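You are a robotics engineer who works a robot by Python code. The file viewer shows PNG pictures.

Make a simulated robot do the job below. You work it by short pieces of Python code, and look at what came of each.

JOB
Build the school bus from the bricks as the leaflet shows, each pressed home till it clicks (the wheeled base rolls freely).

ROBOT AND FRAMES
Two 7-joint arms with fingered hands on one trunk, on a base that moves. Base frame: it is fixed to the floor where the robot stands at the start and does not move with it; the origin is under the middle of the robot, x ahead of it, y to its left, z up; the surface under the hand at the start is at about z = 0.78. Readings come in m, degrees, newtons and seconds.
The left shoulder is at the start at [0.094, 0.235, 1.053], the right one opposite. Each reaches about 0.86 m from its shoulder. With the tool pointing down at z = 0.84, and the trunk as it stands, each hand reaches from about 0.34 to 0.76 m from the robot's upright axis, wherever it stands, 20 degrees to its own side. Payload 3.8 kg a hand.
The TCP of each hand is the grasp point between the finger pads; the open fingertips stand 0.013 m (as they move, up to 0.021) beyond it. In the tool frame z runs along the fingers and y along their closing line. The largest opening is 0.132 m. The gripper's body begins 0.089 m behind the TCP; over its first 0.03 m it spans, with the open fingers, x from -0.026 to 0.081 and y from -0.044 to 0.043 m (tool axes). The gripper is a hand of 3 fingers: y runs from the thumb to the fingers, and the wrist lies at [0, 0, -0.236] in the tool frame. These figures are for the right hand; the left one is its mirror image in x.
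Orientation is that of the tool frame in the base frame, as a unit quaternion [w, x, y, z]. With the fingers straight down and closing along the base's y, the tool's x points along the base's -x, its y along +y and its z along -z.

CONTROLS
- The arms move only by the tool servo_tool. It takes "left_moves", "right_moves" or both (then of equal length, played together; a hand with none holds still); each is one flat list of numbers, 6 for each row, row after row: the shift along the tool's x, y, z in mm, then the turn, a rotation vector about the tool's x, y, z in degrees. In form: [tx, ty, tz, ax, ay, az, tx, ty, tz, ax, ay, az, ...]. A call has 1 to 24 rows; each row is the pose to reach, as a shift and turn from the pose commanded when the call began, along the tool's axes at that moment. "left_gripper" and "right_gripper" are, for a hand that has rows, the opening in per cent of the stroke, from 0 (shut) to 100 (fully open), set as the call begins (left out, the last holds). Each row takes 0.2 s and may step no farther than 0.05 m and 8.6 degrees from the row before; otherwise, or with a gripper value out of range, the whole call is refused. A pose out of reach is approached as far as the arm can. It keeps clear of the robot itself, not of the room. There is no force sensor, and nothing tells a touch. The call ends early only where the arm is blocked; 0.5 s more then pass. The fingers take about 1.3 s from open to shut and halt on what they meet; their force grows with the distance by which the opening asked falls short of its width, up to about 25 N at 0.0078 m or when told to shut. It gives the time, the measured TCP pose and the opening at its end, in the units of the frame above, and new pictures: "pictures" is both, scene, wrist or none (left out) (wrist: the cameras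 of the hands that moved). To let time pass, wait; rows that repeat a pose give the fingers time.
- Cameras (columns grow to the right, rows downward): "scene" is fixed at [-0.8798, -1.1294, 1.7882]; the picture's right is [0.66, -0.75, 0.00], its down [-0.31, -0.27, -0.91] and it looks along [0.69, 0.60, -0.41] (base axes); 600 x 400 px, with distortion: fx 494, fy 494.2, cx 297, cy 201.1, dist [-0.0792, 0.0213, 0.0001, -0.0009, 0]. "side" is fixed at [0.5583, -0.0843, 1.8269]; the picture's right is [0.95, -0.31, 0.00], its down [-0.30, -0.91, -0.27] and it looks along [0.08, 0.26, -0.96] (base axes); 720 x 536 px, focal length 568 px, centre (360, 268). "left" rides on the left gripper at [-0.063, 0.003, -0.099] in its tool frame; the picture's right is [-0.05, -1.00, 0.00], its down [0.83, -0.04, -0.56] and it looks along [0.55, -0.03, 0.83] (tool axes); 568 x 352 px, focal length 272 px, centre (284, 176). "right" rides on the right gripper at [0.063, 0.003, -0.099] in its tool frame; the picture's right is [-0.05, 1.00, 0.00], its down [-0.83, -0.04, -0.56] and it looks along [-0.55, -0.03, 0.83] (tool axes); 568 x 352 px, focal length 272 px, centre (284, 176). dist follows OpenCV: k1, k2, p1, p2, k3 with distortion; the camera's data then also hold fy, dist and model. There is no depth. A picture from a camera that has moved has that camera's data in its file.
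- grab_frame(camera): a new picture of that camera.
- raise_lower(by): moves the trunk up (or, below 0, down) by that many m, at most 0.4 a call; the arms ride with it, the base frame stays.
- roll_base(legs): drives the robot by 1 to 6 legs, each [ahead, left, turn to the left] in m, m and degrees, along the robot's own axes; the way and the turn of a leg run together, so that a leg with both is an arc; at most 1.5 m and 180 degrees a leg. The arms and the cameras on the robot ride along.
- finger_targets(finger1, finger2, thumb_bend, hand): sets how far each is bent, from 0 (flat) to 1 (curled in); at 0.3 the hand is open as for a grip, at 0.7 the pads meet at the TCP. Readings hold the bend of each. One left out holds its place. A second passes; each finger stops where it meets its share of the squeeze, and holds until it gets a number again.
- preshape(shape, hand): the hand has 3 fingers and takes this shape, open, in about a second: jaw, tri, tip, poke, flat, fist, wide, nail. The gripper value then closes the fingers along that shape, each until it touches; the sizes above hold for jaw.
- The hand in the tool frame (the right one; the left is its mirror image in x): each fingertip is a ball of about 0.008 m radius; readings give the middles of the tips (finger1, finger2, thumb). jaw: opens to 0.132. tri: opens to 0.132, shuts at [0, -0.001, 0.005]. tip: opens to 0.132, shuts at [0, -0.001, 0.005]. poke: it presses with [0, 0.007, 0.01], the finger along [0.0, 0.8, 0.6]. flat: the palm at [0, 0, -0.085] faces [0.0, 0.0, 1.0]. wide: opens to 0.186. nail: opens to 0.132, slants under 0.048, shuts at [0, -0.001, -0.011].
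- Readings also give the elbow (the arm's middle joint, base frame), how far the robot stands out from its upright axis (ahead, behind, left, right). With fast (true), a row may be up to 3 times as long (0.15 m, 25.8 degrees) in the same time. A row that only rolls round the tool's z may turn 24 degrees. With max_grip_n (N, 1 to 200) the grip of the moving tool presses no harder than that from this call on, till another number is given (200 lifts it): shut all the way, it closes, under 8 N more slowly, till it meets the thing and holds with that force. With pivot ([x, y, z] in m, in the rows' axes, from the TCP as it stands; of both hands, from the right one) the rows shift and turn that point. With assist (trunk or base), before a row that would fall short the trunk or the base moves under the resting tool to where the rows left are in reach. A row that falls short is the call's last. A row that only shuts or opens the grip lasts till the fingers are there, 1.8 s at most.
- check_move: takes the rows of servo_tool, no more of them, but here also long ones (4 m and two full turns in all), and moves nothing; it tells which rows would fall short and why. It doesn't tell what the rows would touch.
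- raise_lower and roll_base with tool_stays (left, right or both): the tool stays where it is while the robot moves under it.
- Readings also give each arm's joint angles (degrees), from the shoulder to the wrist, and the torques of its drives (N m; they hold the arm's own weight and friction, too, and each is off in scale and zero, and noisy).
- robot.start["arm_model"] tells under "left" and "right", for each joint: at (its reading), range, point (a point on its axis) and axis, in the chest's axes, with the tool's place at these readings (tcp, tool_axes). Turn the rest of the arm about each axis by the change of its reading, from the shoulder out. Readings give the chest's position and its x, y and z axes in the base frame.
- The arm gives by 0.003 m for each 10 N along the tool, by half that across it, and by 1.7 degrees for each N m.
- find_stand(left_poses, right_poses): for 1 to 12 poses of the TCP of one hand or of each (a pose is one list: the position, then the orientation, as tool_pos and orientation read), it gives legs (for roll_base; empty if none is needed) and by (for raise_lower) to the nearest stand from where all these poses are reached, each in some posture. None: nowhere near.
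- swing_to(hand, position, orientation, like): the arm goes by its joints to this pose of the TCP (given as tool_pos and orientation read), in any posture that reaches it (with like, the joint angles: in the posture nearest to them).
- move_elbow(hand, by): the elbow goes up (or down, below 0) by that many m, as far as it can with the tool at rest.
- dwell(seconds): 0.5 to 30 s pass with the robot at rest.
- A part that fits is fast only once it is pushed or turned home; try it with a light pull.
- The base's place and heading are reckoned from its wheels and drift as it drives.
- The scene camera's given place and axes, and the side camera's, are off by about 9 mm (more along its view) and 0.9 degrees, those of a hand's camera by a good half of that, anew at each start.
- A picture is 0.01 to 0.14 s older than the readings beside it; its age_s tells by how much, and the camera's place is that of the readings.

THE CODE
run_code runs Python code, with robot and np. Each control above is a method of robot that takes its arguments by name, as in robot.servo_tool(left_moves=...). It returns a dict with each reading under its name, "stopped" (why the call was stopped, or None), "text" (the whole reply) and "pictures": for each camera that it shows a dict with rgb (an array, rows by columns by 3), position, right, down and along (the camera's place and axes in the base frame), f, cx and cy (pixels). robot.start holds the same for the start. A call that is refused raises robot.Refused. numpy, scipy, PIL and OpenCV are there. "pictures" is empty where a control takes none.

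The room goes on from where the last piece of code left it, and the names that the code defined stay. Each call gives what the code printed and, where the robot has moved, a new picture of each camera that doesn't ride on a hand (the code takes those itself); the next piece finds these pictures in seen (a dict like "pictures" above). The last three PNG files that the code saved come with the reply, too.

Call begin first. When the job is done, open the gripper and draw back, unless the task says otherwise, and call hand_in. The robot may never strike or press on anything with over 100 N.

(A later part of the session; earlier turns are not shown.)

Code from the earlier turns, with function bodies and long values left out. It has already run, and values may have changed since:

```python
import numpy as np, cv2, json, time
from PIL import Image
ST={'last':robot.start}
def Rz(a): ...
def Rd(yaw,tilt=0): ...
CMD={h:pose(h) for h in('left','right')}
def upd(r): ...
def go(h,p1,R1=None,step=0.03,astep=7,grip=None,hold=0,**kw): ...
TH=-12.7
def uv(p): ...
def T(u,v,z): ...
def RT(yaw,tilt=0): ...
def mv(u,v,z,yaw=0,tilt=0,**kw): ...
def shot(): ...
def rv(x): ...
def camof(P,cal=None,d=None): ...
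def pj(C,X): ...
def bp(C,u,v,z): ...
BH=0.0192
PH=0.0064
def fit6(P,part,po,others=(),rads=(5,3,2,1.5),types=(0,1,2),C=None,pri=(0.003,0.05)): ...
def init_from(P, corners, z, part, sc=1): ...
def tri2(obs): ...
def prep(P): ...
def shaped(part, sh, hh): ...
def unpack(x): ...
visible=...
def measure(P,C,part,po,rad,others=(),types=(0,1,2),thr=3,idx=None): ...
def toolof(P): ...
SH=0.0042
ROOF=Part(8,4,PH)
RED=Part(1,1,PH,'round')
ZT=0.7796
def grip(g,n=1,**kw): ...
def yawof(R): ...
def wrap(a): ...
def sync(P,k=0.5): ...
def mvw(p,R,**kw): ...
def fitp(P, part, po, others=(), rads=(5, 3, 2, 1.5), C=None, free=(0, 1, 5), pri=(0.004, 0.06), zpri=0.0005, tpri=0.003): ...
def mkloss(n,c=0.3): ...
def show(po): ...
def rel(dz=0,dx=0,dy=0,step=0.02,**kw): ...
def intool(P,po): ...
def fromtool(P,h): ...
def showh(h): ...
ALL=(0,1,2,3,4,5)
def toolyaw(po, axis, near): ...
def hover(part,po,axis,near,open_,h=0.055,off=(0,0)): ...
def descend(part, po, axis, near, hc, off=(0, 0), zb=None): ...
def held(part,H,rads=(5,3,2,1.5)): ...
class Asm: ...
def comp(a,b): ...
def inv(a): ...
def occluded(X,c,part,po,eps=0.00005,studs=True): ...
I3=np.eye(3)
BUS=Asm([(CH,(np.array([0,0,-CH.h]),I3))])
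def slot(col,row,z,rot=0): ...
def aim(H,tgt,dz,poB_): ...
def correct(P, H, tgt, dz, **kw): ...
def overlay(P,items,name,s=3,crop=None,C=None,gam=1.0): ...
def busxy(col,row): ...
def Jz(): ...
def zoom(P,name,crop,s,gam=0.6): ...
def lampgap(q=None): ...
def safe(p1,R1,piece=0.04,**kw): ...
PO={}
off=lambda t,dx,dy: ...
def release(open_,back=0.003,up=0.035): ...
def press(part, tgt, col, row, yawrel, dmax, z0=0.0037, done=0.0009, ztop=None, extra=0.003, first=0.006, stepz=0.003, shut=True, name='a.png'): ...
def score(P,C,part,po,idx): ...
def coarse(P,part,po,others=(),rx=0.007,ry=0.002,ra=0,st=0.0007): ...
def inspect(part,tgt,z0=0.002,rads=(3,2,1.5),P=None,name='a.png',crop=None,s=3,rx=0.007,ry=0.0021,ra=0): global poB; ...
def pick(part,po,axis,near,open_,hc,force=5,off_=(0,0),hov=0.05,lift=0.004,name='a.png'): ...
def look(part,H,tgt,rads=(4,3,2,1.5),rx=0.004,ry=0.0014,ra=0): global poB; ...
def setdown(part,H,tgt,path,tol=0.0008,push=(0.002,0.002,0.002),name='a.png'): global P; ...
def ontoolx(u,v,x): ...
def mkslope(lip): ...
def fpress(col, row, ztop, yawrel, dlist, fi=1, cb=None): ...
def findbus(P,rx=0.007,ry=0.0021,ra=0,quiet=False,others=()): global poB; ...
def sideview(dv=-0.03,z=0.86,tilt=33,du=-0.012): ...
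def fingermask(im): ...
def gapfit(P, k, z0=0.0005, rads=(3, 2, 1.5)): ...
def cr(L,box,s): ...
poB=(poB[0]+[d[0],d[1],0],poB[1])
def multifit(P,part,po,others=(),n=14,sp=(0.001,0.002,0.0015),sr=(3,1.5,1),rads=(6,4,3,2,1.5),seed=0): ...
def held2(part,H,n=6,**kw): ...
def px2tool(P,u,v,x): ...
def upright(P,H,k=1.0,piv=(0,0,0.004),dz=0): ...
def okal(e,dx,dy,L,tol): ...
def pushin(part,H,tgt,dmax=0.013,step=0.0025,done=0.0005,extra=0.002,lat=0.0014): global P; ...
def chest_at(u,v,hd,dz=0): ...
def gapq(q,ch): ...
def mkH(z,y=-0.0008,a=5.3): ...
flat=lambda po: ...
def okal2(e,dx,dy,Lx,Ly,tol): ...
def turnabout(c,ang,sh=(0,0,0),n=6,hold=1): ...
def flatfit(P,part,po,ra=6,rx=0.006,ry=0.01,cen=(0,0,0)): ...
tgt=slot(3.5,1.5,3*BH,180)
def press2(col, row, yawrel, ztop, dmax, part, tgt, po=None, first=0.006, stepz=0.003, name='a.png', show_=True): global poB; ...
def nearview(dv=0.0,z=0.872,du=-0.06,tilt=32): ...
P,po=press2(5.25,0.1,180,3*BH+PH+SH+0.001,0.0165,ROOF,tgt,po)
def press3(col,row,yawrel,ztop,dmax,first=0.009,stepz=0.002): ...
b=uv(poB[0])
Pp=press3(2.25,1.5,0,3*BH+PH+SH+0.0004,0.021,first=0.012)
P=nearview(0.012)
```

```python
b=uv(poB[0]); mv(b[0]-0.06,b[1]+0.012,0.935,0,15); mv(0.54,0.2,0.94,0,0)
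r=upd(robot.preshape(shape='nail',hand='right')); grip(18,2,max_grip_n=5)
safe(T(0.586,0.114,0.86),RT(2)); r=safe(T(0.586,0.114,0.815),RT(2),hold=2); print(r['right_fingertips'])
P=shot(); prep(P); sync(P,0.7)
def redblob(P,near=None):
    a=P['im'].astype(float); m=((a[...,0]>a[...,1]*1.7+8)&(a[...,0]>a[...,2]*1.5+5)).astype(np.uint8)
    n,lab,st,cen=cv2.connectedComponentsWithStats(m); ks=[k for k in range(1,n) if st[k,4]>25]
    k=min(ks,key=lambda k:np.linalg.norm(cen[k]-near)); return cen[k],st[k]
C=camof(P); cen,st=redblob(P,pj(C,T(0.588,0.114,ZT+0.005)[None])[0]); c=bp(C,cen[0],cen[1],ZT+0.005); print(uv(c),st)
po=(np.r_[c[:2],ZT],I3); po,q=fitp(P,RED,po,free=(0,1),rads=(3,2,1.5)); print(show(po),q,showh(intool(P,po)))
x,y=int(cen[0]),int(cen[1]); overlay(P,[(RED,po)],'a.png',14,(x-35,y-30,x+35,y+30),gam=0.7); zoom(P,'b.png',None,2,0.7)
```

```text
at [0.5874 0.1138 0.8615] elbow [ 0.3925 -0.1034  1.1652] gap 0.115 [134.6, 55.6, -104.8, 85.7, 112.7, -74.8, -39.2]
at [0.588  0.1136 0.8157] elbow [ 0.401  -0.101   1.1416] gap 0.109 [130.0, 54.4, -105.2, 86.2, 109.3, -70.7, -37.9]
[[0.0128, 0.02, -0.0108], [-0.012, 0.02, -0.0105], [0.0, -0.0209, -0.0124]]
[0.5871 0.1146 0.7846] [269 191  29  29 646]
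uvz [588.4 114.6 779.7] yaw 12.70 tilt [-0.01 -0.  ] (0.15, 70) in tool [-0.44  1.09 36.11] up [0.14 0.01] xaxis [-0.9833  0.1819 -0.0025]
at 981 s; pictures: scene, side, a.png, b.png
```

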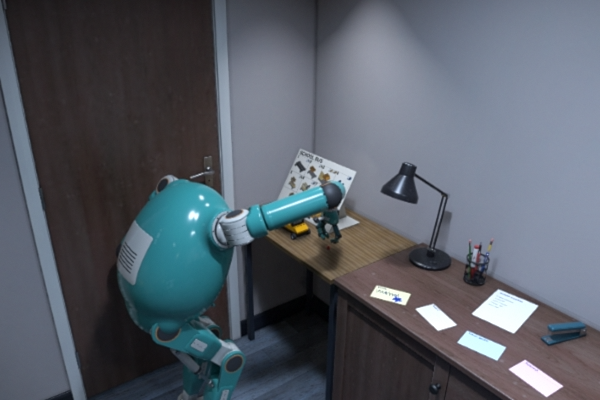

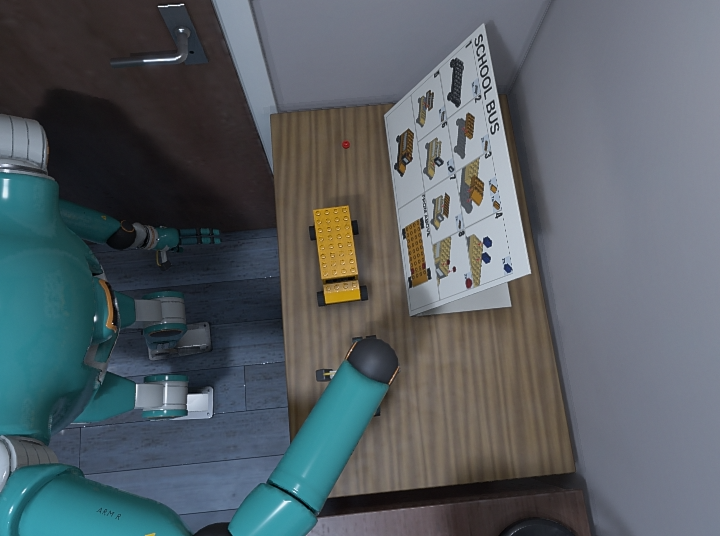

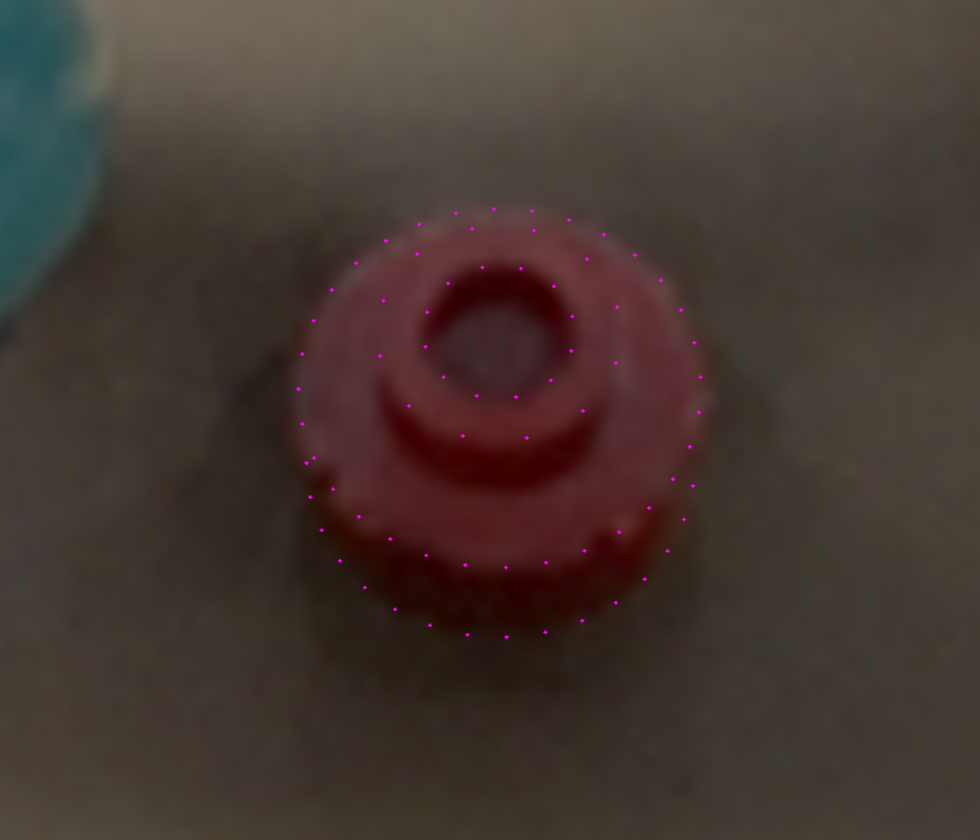

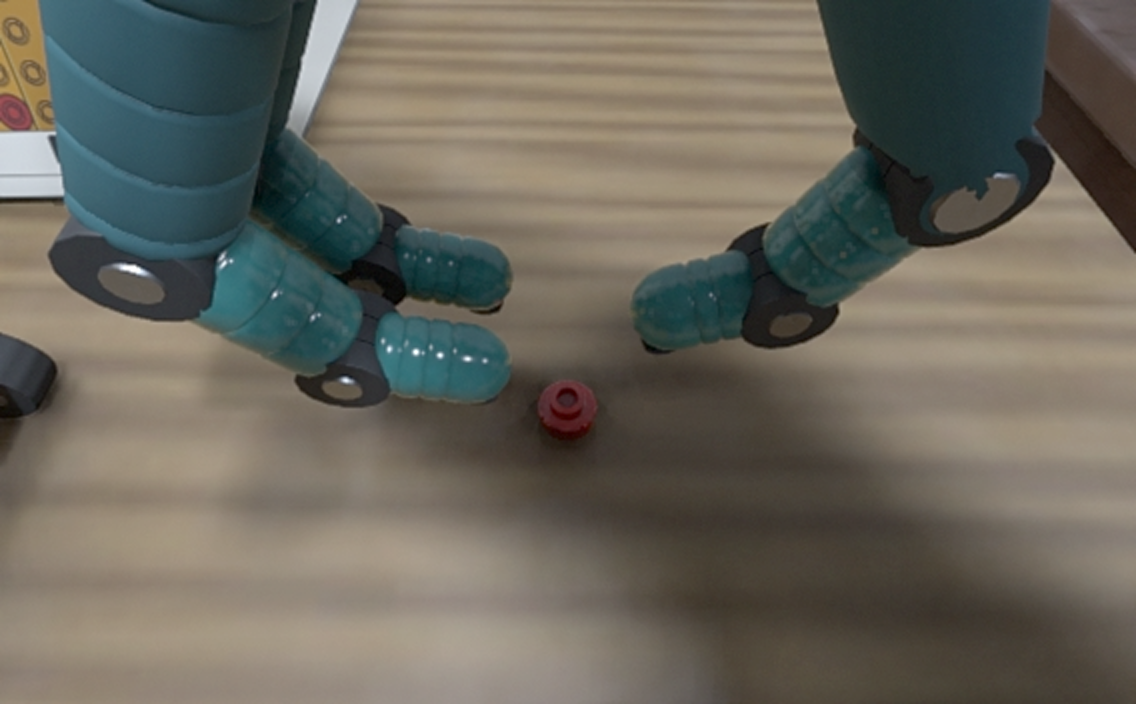

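```python
PO['red2']=po
def redfit(P,po,zp=0.0006,rads=(4,3,2,1.5)):
    return fitp(P,RED,(po[0],po[1]),free=(0,1),rads=rads,zpri=zp)
def redpose(po,z,yaw,y=0.002,a=1.5):
    h=mkH(z,y,a); return comp((np.r_[po[0][:2],ZT],Rz(TH+yaw)),inv(h))
for z in (0.010,0.003,0.001,-0.001,-0.003):
    p,R=redpose(po,z,2); r=go('right',p,R,step=0.005,hold=2); P=shot(); po,q=redfit(P,(np.r_[po[0][:2],ZT],I3),0.002); H=intool(P,po)
    print(z,(H[0]*1000).round(2),q,'tcp %.1f give %.1f'%((toolof(P)[0][2]-ZT)*1000,(toolof(P)[0][2]-CMD['right'][0][2])*1000))
    if toolof(P)[0][2]-CMD['right'][0][2]>0.002: break
overlay(P,[(RED,po)],'a.png',8,(200,90,370,220),gam=0.6)
```

```text
0.01 [0.69 1.59 9.61] (0.2, 64) tcp 9.8 give -0.1
0.003 [0.83 1.5  1.9 ] (0.21, 67) tcp 1.9 give -1.1
0.001 [-0.73  2.51 -0.65] (0.29, 66) tcp -0.2 give -1.2
-0.001 [-1.16  2.72 -1.63] (0.24, 66) tcp -1.1 give -0.0
-0.003 [-0.14  2.4  -2.91] (0.24, 66) tcp -2.2 give 0.8
at 986 s; pictures: scene, side, a.png
```

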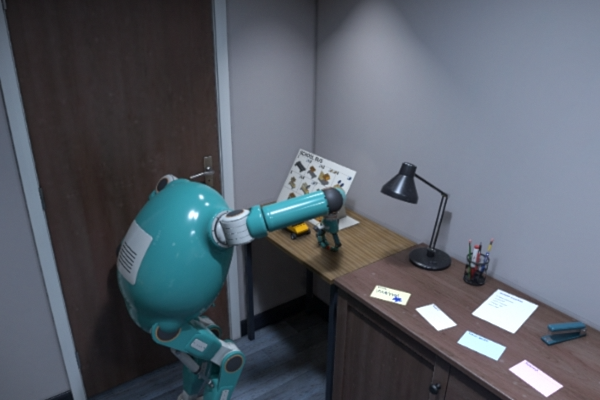

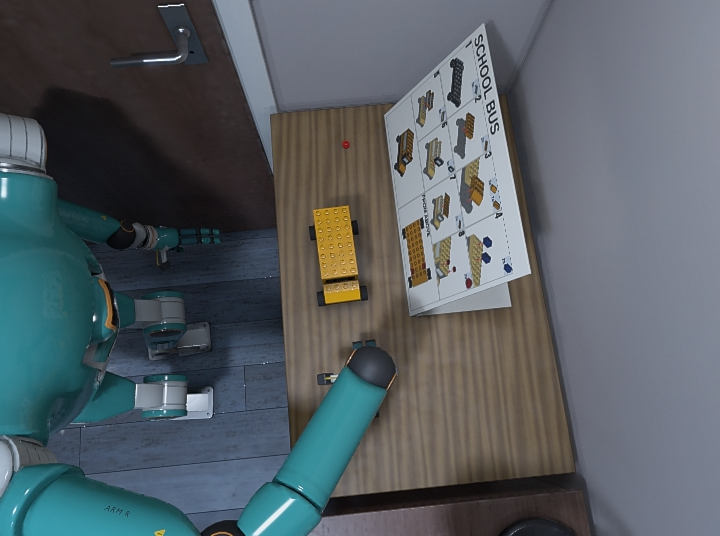

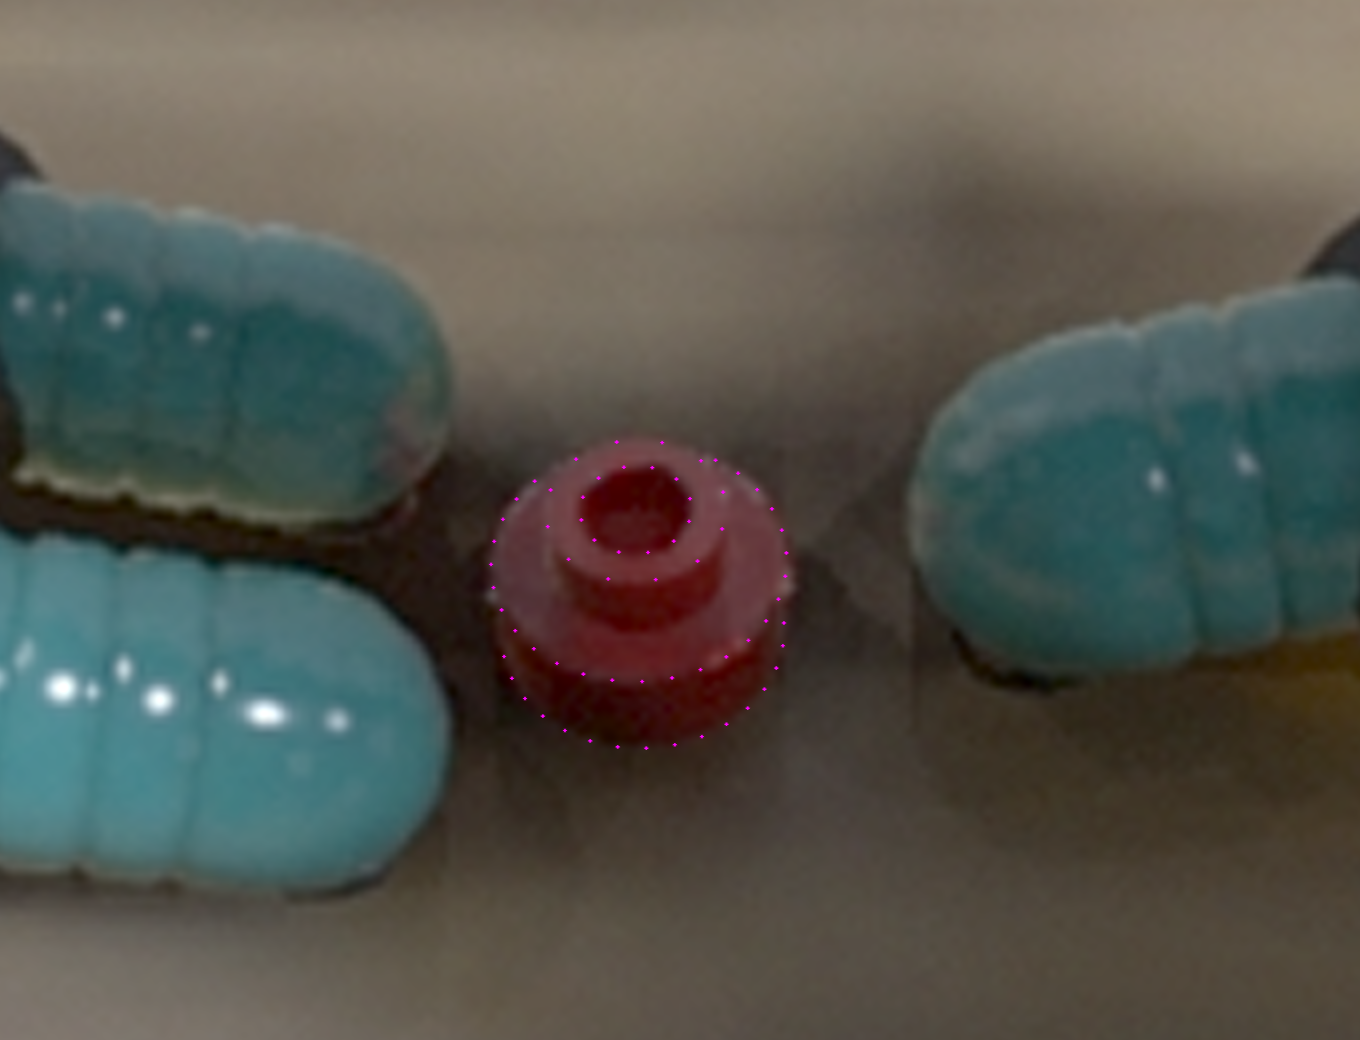

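```python
def redheld(H,free=(0,1,2),show_=True):
    P=shot(); h0=fromtool(P,H); best=None; C=camof(P); prep(P)
    for dx,dy,dz in [(0,0,0),(0.001,0,0),(-0.001,0,0),(0,0.0015,0),(0,-0.0015,0),(0,0,-0.002),(0,0,-0.005),(0,0,0.001)]:
        try: po,q=fitp(P,RED,(h0[0]+[dx,dy,dz],h0[1]),free=free,rads=(4,3,2,1.5),pri=(0.003,0.06))
        except Exception: continue
        s=score(P,C,RED,po,visible(P,C,RED,po))
        if best is None or s>best[0]: best=(s,po,q)
    s,po,q=best; H=intool(P,po)
    print('w',ST['last']['right_width'],(H[0]*1000).round(2),q,round(s,1),'z %.1f'%((po[0][2]-ZT)*1000),'tcp %.1f give %.1f'%((toolof(P)[0][2]-ZT)*1000,(toolof(P)[0][2]-CMD['right'][0][2])*1000),np.array(ST['last']['right_fingertips'])[:,1:].ravel()*1000); return P,po,H
rel(-0.0007,hold=1); P,po,H=redheld(H)
r=grip(0,2,max_grip_n=5); P,po,H=redheld(H); overlay(P,[(RED,po)],'b.png',8,(200,90,370,220),gam=0.6)
rel(0.008,step=0.004,hold=2); P,po,H=redheld(H)
overlay(P,[(RED,po)],'a.png',8,(200,90,370,220),gam=0.6)
```

```text
w 0.0243 [ 0.05  2.36 -3.17] (0.24, 65) 28.0 z 1.0 tcp -2.2 give 1.5 [ 20.  -10.8  20.  -10.5 -20.9 -12.4]
w 0.0079 [-0.46  0.71 -3.17] (0.14, 12) 23.2 z -0.3 tcp -3.4 give 0.3 [ 10.2 -12.3  10.2 -10.3 -14.1 -13.2]
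w 0.0065 [-0.99  0.74 -1.18] (0.28, 9) 10.5 z 5.5 tcp 4.3 give 0.0 [  9.5 -11.5  10.2 -10.3 -13.2 -11.8]
at 989 s; pictures: scene, side, b.png, a.png
```

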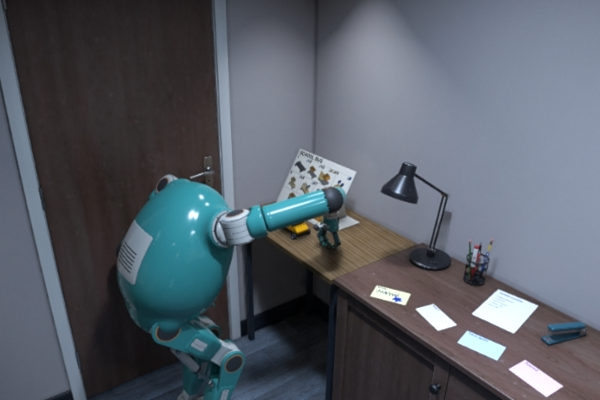

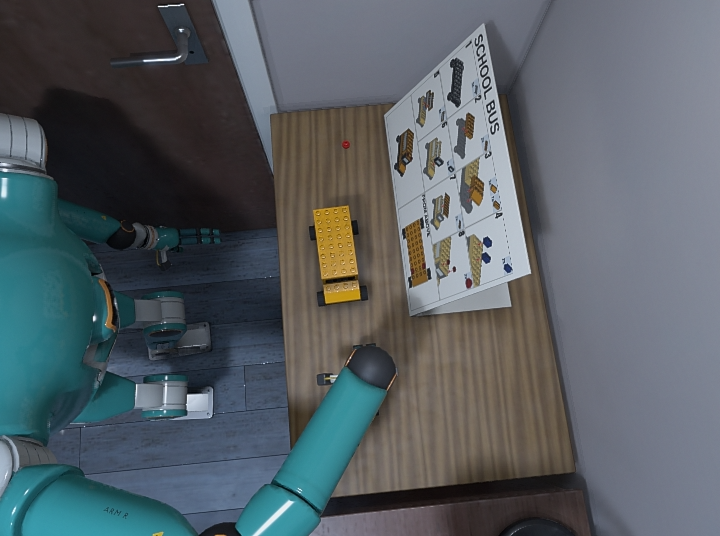

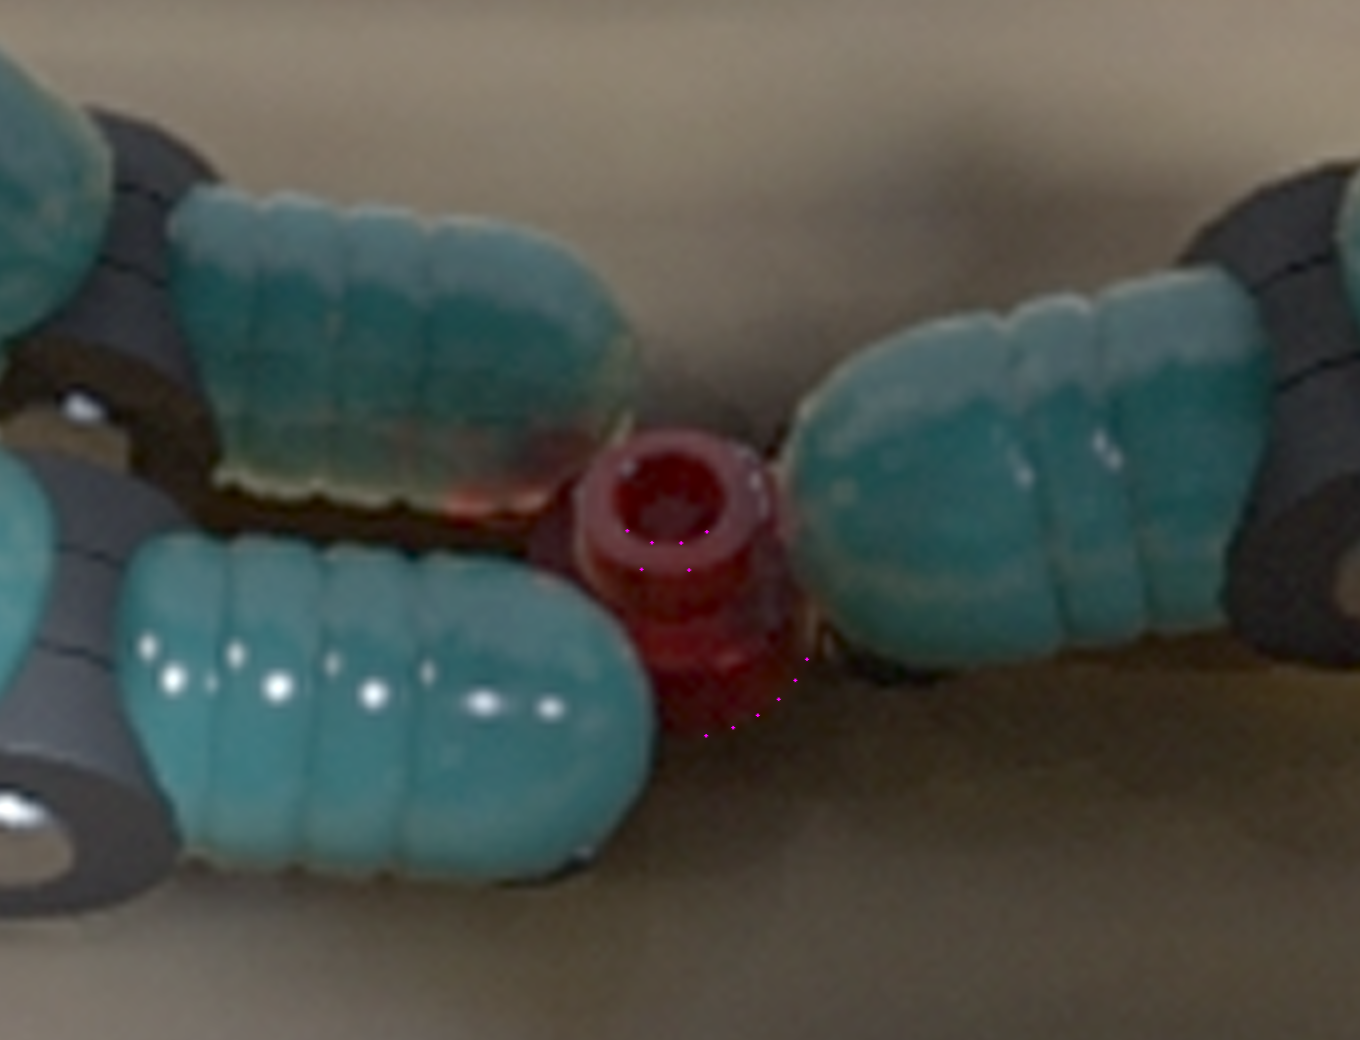

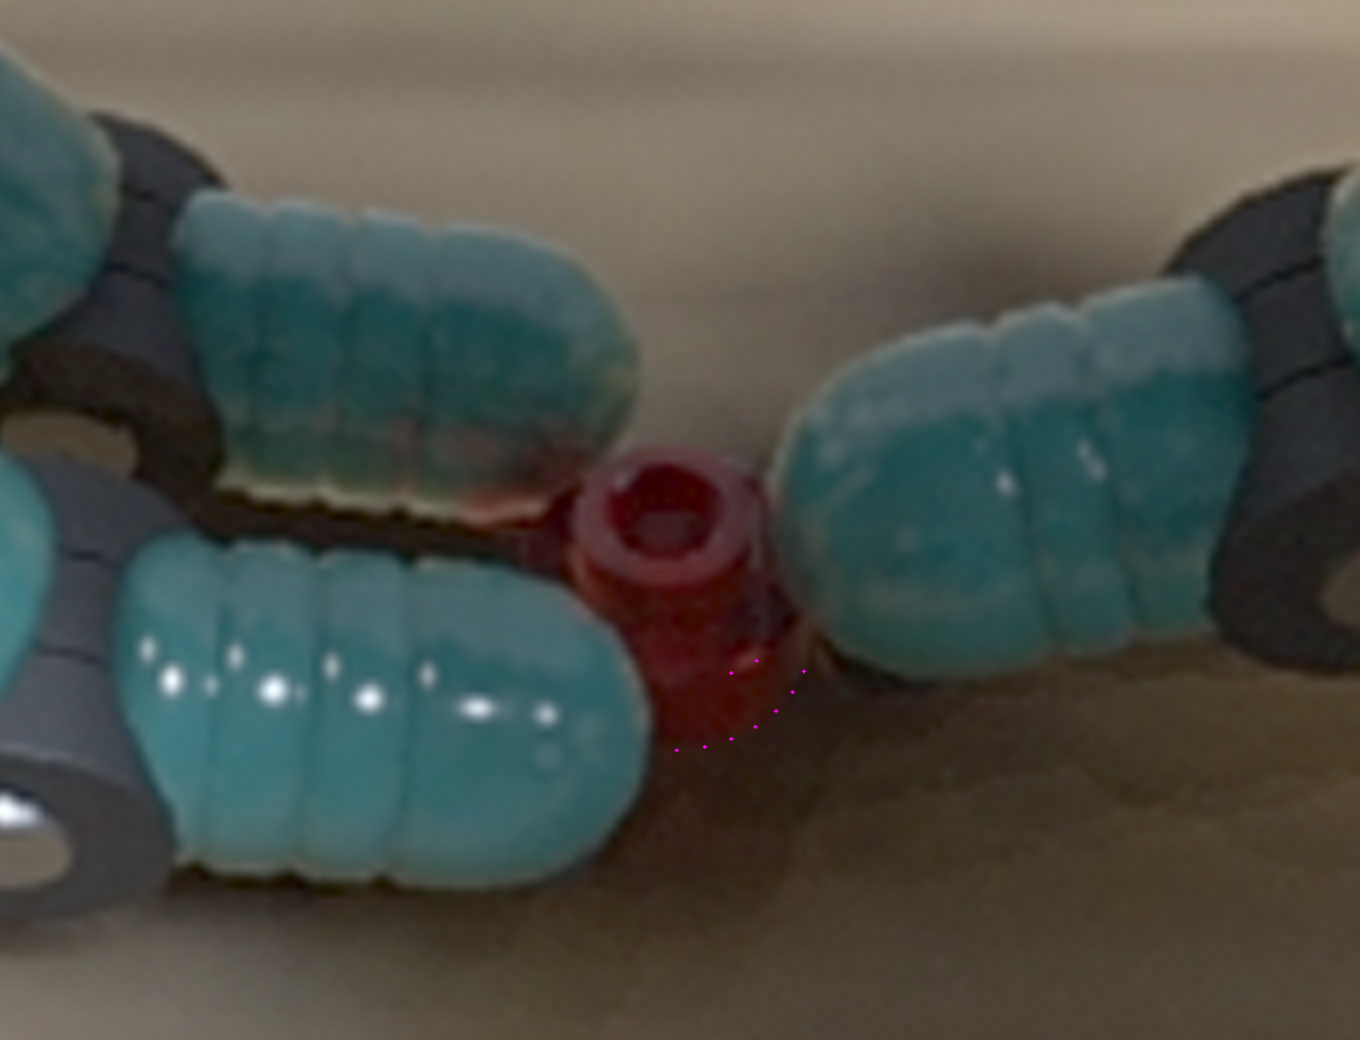

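```python
def tight(P):
    prep(P); a=P['im'].astype(float); m=((a[...,1]>a[...,0]*1.25+2)&(a[...,1]>a[...,2]*0.72)).astype(np.uint8)
    m=cv2.morphologyEx(m,cv2.MORPH_OPEN,np.ones((2,2),np.uint8)); P['mask']=cv2.dilate(m,np.ones((3,3),np.uint8))>0; return P
def redheld(H,free=(0,1,2),P=None,quiet=False):
    P=tight(P or shot()); h0=fromtool(P,H); best=None; C=camof(P)
    for dx,dy,dz in [(0,0,0),(0.001,0,0),(-0.001,0,0),(0,0.001,0),(0,-0.001,0),(0,0,-0.002),(0,0,0.001)]:
        try: po,q=fitp(P,RED,(h0[0]+[dx,dy,dz],h0[1]),free=free,rads=(3,2,1.5),pri=(0.002,0.06))
        except Exception: continue
        s=score(P,C,RED,po,visible(P,C,RED,po))
        if best is None or s>best[0]: best=(s,po,q)
    s,po,q=best; H=intool(P,po)
    if not quiet: print('w',ST['last']['right_width'],(H[0]*1000).round(2),np.degrees(H[1][:2,2]).round(1),q,round(s,1),'z %.1f'%((po[0][2]-ZT)*1000),'tcp %.1f give %.1f'%((toolof(P)[0][2]-ZT)*1000,(toolof(P)[0][2]-CMD['right'][0][2])*1000))
    return P,po,H
P,po,H=redheld(H,P=P); P0=P
upd(robot.dwell(seconds=4)); P,po,H=redheld(H); rel(0.03,step=0.008,hold=2); P,po,H=redheld(H); P,po2,H2=redheld(H,ALL,P=P)
a=overlay(P0,[(RED,fromtool(P0,H))],None,16,(255,130,315,195),gam=0.5); b_=overlay(P,[(RED,po)],None,16,(255,130,315,195),gam=0.5)
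Image.fromarray(np.hstack([a,b_])).save('a.png')
```

```text
w 0.0065 [-0.8   0.89 -1.46] [-0.3  1. ] (0.34, 45) 18.7 z 5.7 tcp 4.3 give 0.0
w 0.0065 [-0.28  0.92 -2.2 ] [-0.3  1. ] (0.31, 42) 19.1 z 6.4 tcp 4.2 give -0.1
w 0.0064 [-1.4   0.93 -0.99] [-0.3  1. ] (0.33, 41) 30.8 z 34.8 tcp 33.8 give -0.5
w 0.0064 [-1.88  0.89 -0.25] [0.  1.3] (0.28, 43) 31.0 z 34.1 tcp 33.8 give -0.5
at 995 s; pictures: scene, side, a.png
```

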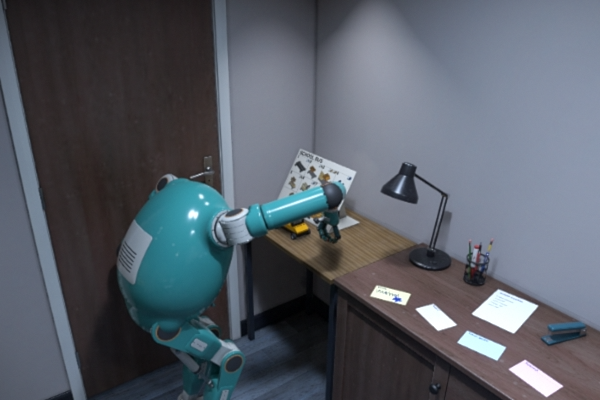

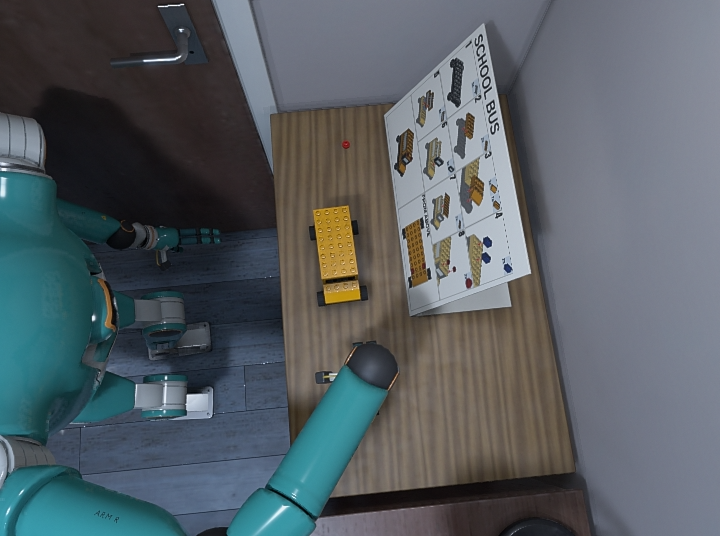

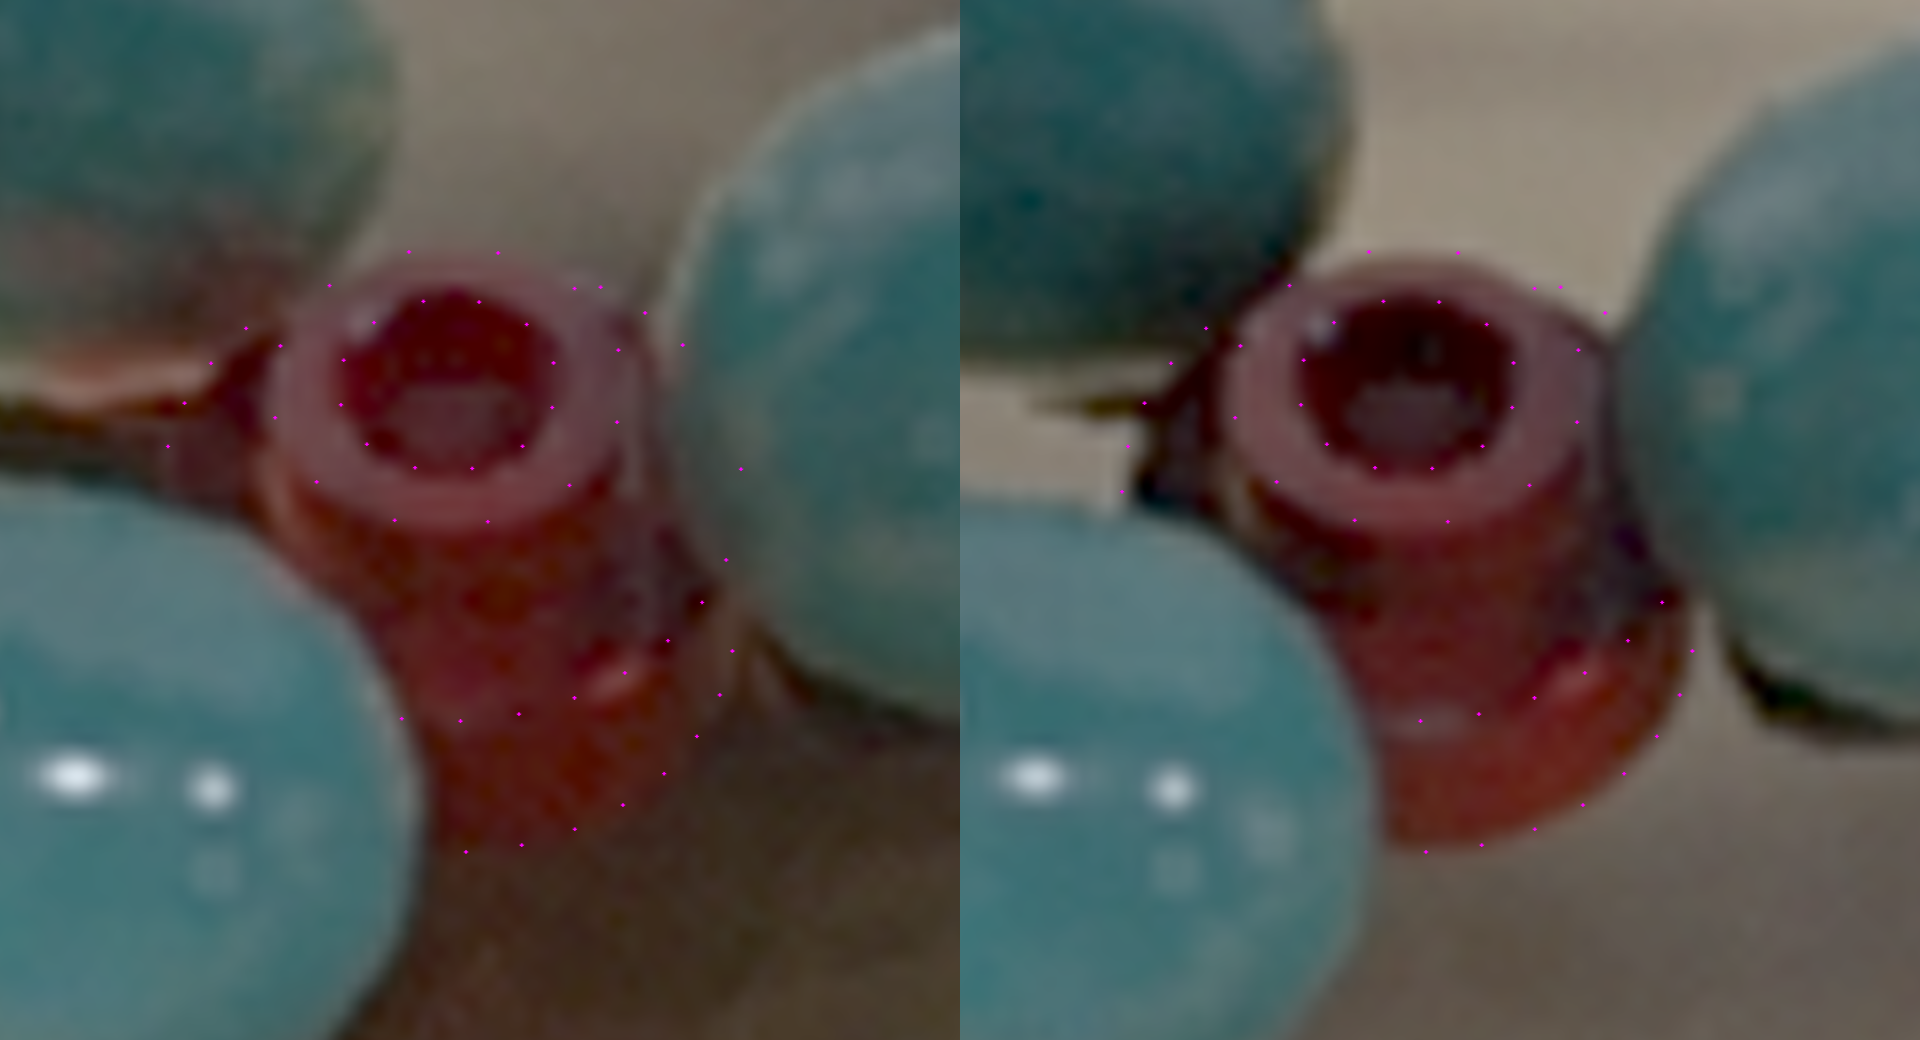

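```python
H=(np.array([-0.0008,0.0009,-0.0015]),mkH(0,0,1.0)[1]); tgt=slot(7,0,3*BH+PH,90)
def lookred(H,tgt,fit=True):
    P=shot(); po=fromtool(P,H); findbus(P,0.003,0.0014,quiet=True,others=[(RED,po)])
    m0=P['mask'].copy(); tight(P)
    p2,q=fitp(P,RED,po,free=(0,1),rads=(2,1.5),zpri=0.0001,pri=(0.001,0.06)); P['mask']=m0
    e=comp(inv(comp(poB,(tgt[0],I3))),(po[0],po[1]@tgt[1].T))
    print('err',(e[0]*1000).round(2),'fit in hand',(intool(P,p2)[0]*1000).round(2),q,'| bus',show(poB),'give %.1f'%((toolof(P)[0][2]-CMD['right'][0][2])*1000),'w',ST['last']['right_width']); return P,po,e
p,R=aim(H,tgt,0.03,poB); print(uv(p))
c=CMD['right'][0]; go('right',[c[0],c[1],p[2]],R,step=0.012); go('right',p,R,step=0.012,hold=2)
P,po,e=lookred(H,tgt); sync(P,0.7)
for dz in (0.014,0.008):
    correct(P,H,tgt,dz); P,po,e=lookred(H,tgt)
overlay(P,[(RED,po),(BUS,poB)],'a.png',5,(110,40,420,290),gam=0.6)
```

```text
[0.5277 0.2909 0.9047]
err [-0.   -1.62 29.56] fit in hand [-0.98  0.99 -1.5 ] (0.32, 41) | bus uvz [551.  334.2 812. ] yaw -87.27 tilt [0.09 0.02] give -0.6 w 0.0064
err [ 0.28  0.3  14.42] fit in hand [-0.73  0.95 -1.5 ] (0.24, 39) | bus uvz [551.3 332.4 811.6] yaw -87.50 tilt [0.09 0.02] give -0.1 w 0.0064
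err [-0.33  0.49  7.87] fit in hand [-0.74  0.97 -1.5 ] (0.32, 41) | bus uvz [551.4 332.7 812.2] yaw -87.37 tilt [0.08 0.03] give 0.4 w 0.0064
at 1002 s; pictures: scene, side, a.png
```

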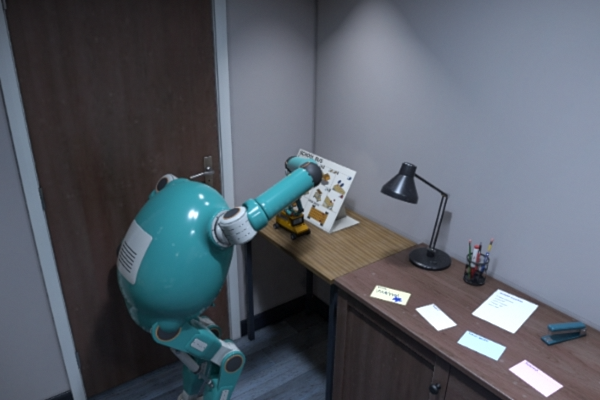

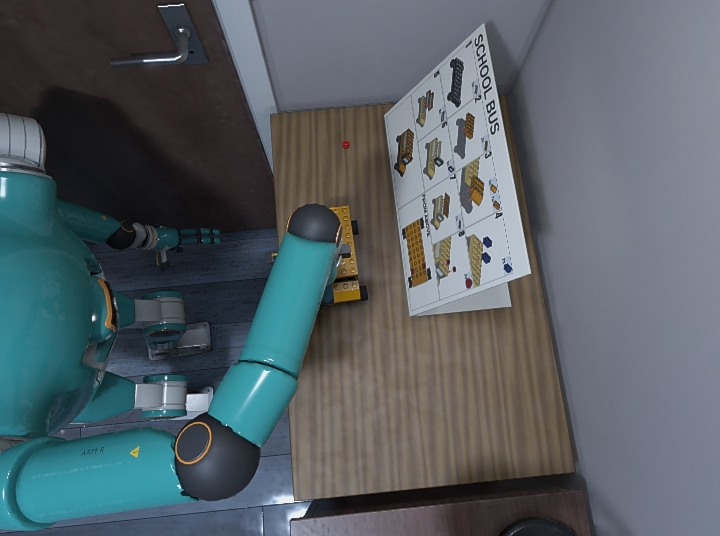

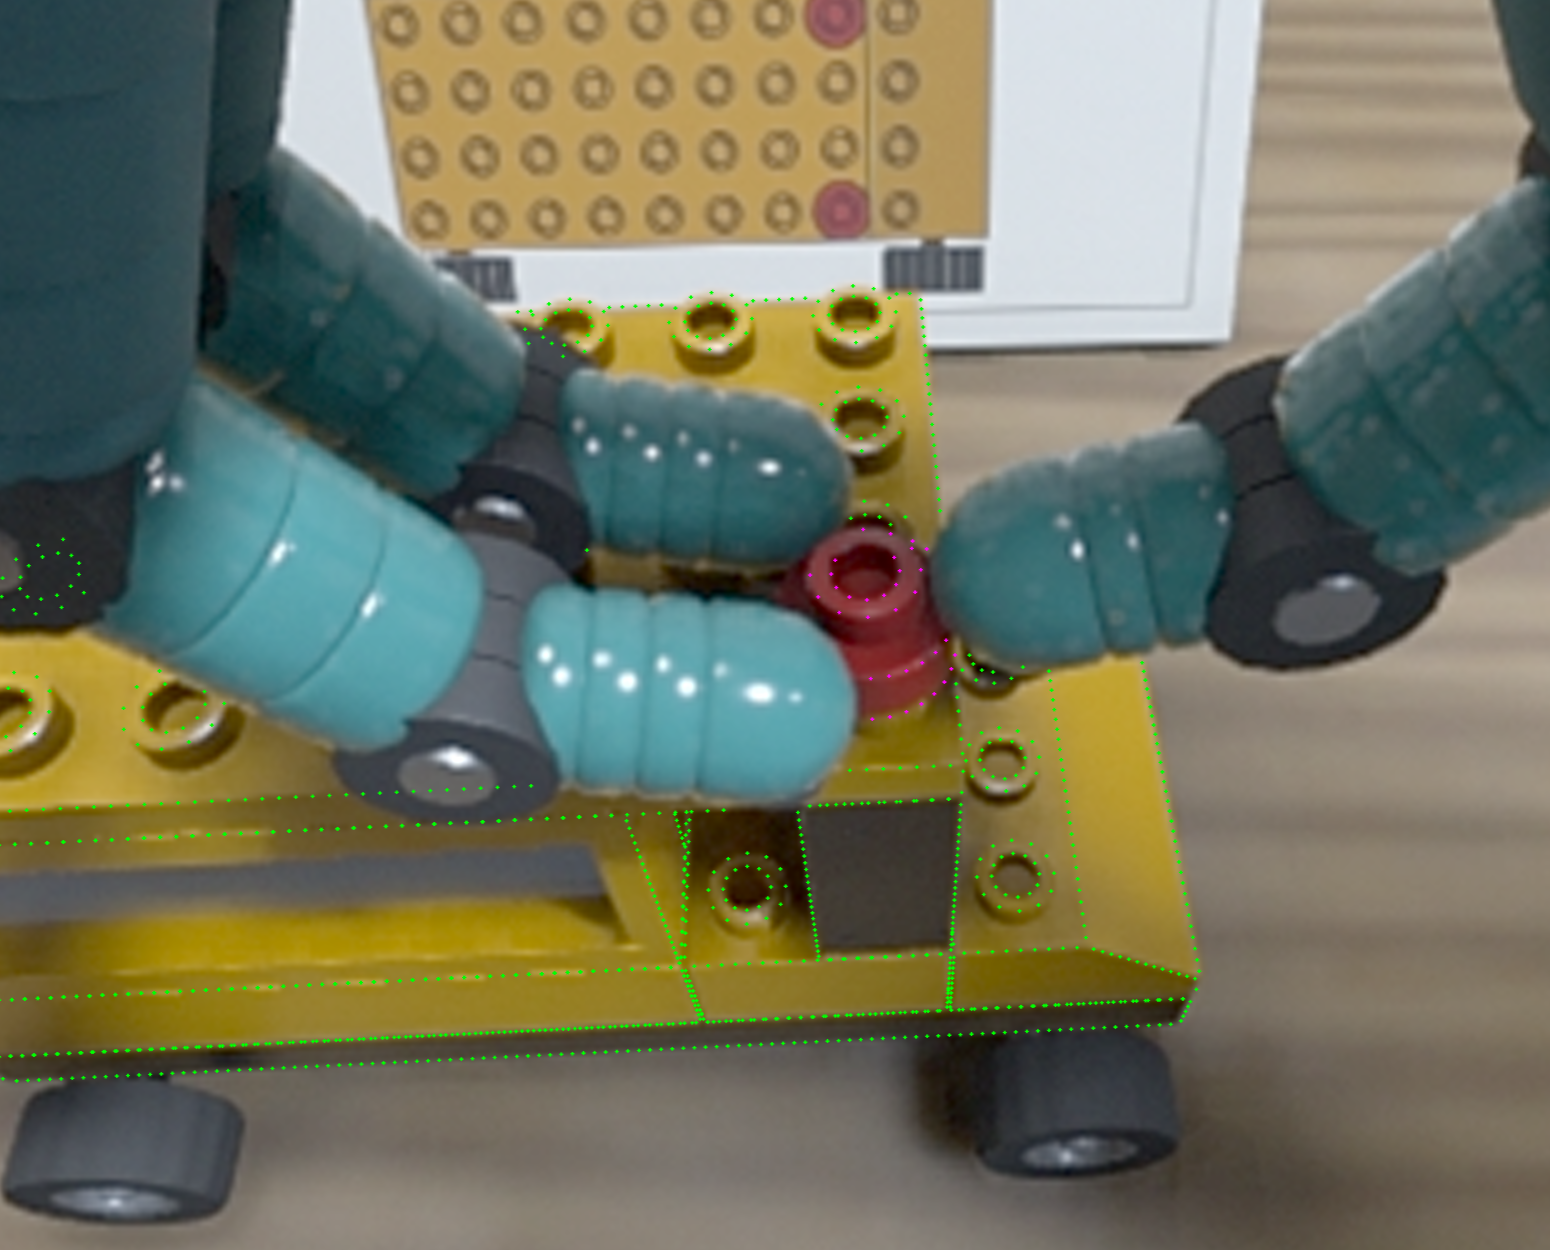

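```python
def seatred(H,tgt):
    global P
    for k in range(5):
        correct(P,H,tgt,0.0055); P,po,e=lookred(H,tgt)
        if np.linalg.norm(e[0][:2])<0.0005: break
    if np.linalg.norm(e[0][:2])<0.0008:
        g0=toolof(P)[0][2]-CMD['right'][0][2]
        for k in range(5):
            rel(-0.0013,hold=1); P,po,e=lookred(H,tgt)
            if toolof(P)[0][2]-CMD['right'][0][2]-g0>0.0028: break
    return P,po,e
P,po,e=seatred(H,tgt)
overlay(P,[(RED,po),(BUS,poB)],'a.png',10,(220,100,370,230),gam=0.6)
```

```text
err [-0.53  0.03  5.57] fit in hand [-0.68  0.95 -1.5 ] (0.23, 41) | bus uvz [551.6 331.9 811.8] yaw -87.39 tilt [0.1  0.05] give 0.1 w 0.0064
err [ 0.25 -0.37  5.46] fit in hand [-0.74  1.   -1.5 ] (0.28, 41) | bus uvz [550.2 333.  812.3] yaw -87.35 tilt [0.1  0.04] give 0.6 w 0.0064
err [ 0.41 -0.34  4.55] fit in hand [-0.72  0.99 -1.5 ] (0.25, 41) | bus uvz [550.2 332.7 812.2] yaw -87.35 tilt [0.1  0.03] give 0.9 w 0.0064
err [ 0.35 -0.38  3.04] fit in hand [-0.76  0.88 -1.5 ] (0.35, 42) | bus uvz [550.3 332.8 812.1] yaw -87.32 tilt [0.11 0.02] give 0.7 w 0.0064
err [ 0.27 -0.33  2.65] fit in hand [-0.73  0.7  -1.51] (0.34, 41) | bus uvz [550.3 332.9 812.2] yaw -87.32 tilt [0.09 0.02] give 1.6 w 0.0065
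err [ 0.14 -0.47  2.28] fit in hand [-0.87  0.62 -1.51] (0.41, 41) | bus uvz [551.5 334.1 811.6] yaw -87.34 tilt [0.03 0.05] give 2.0 w 0.0067
err [ 0.08 -0.46  1.57] fit in hand [-0.92  0.46 -1.51] (0.32, 40) | bus uvz [551.4 333.1 811.4] yaw -87.40 tilt [0.04 0.05] give 2.3 w 0.0069
at 1006 s; pictures: scene, side, a.png
```

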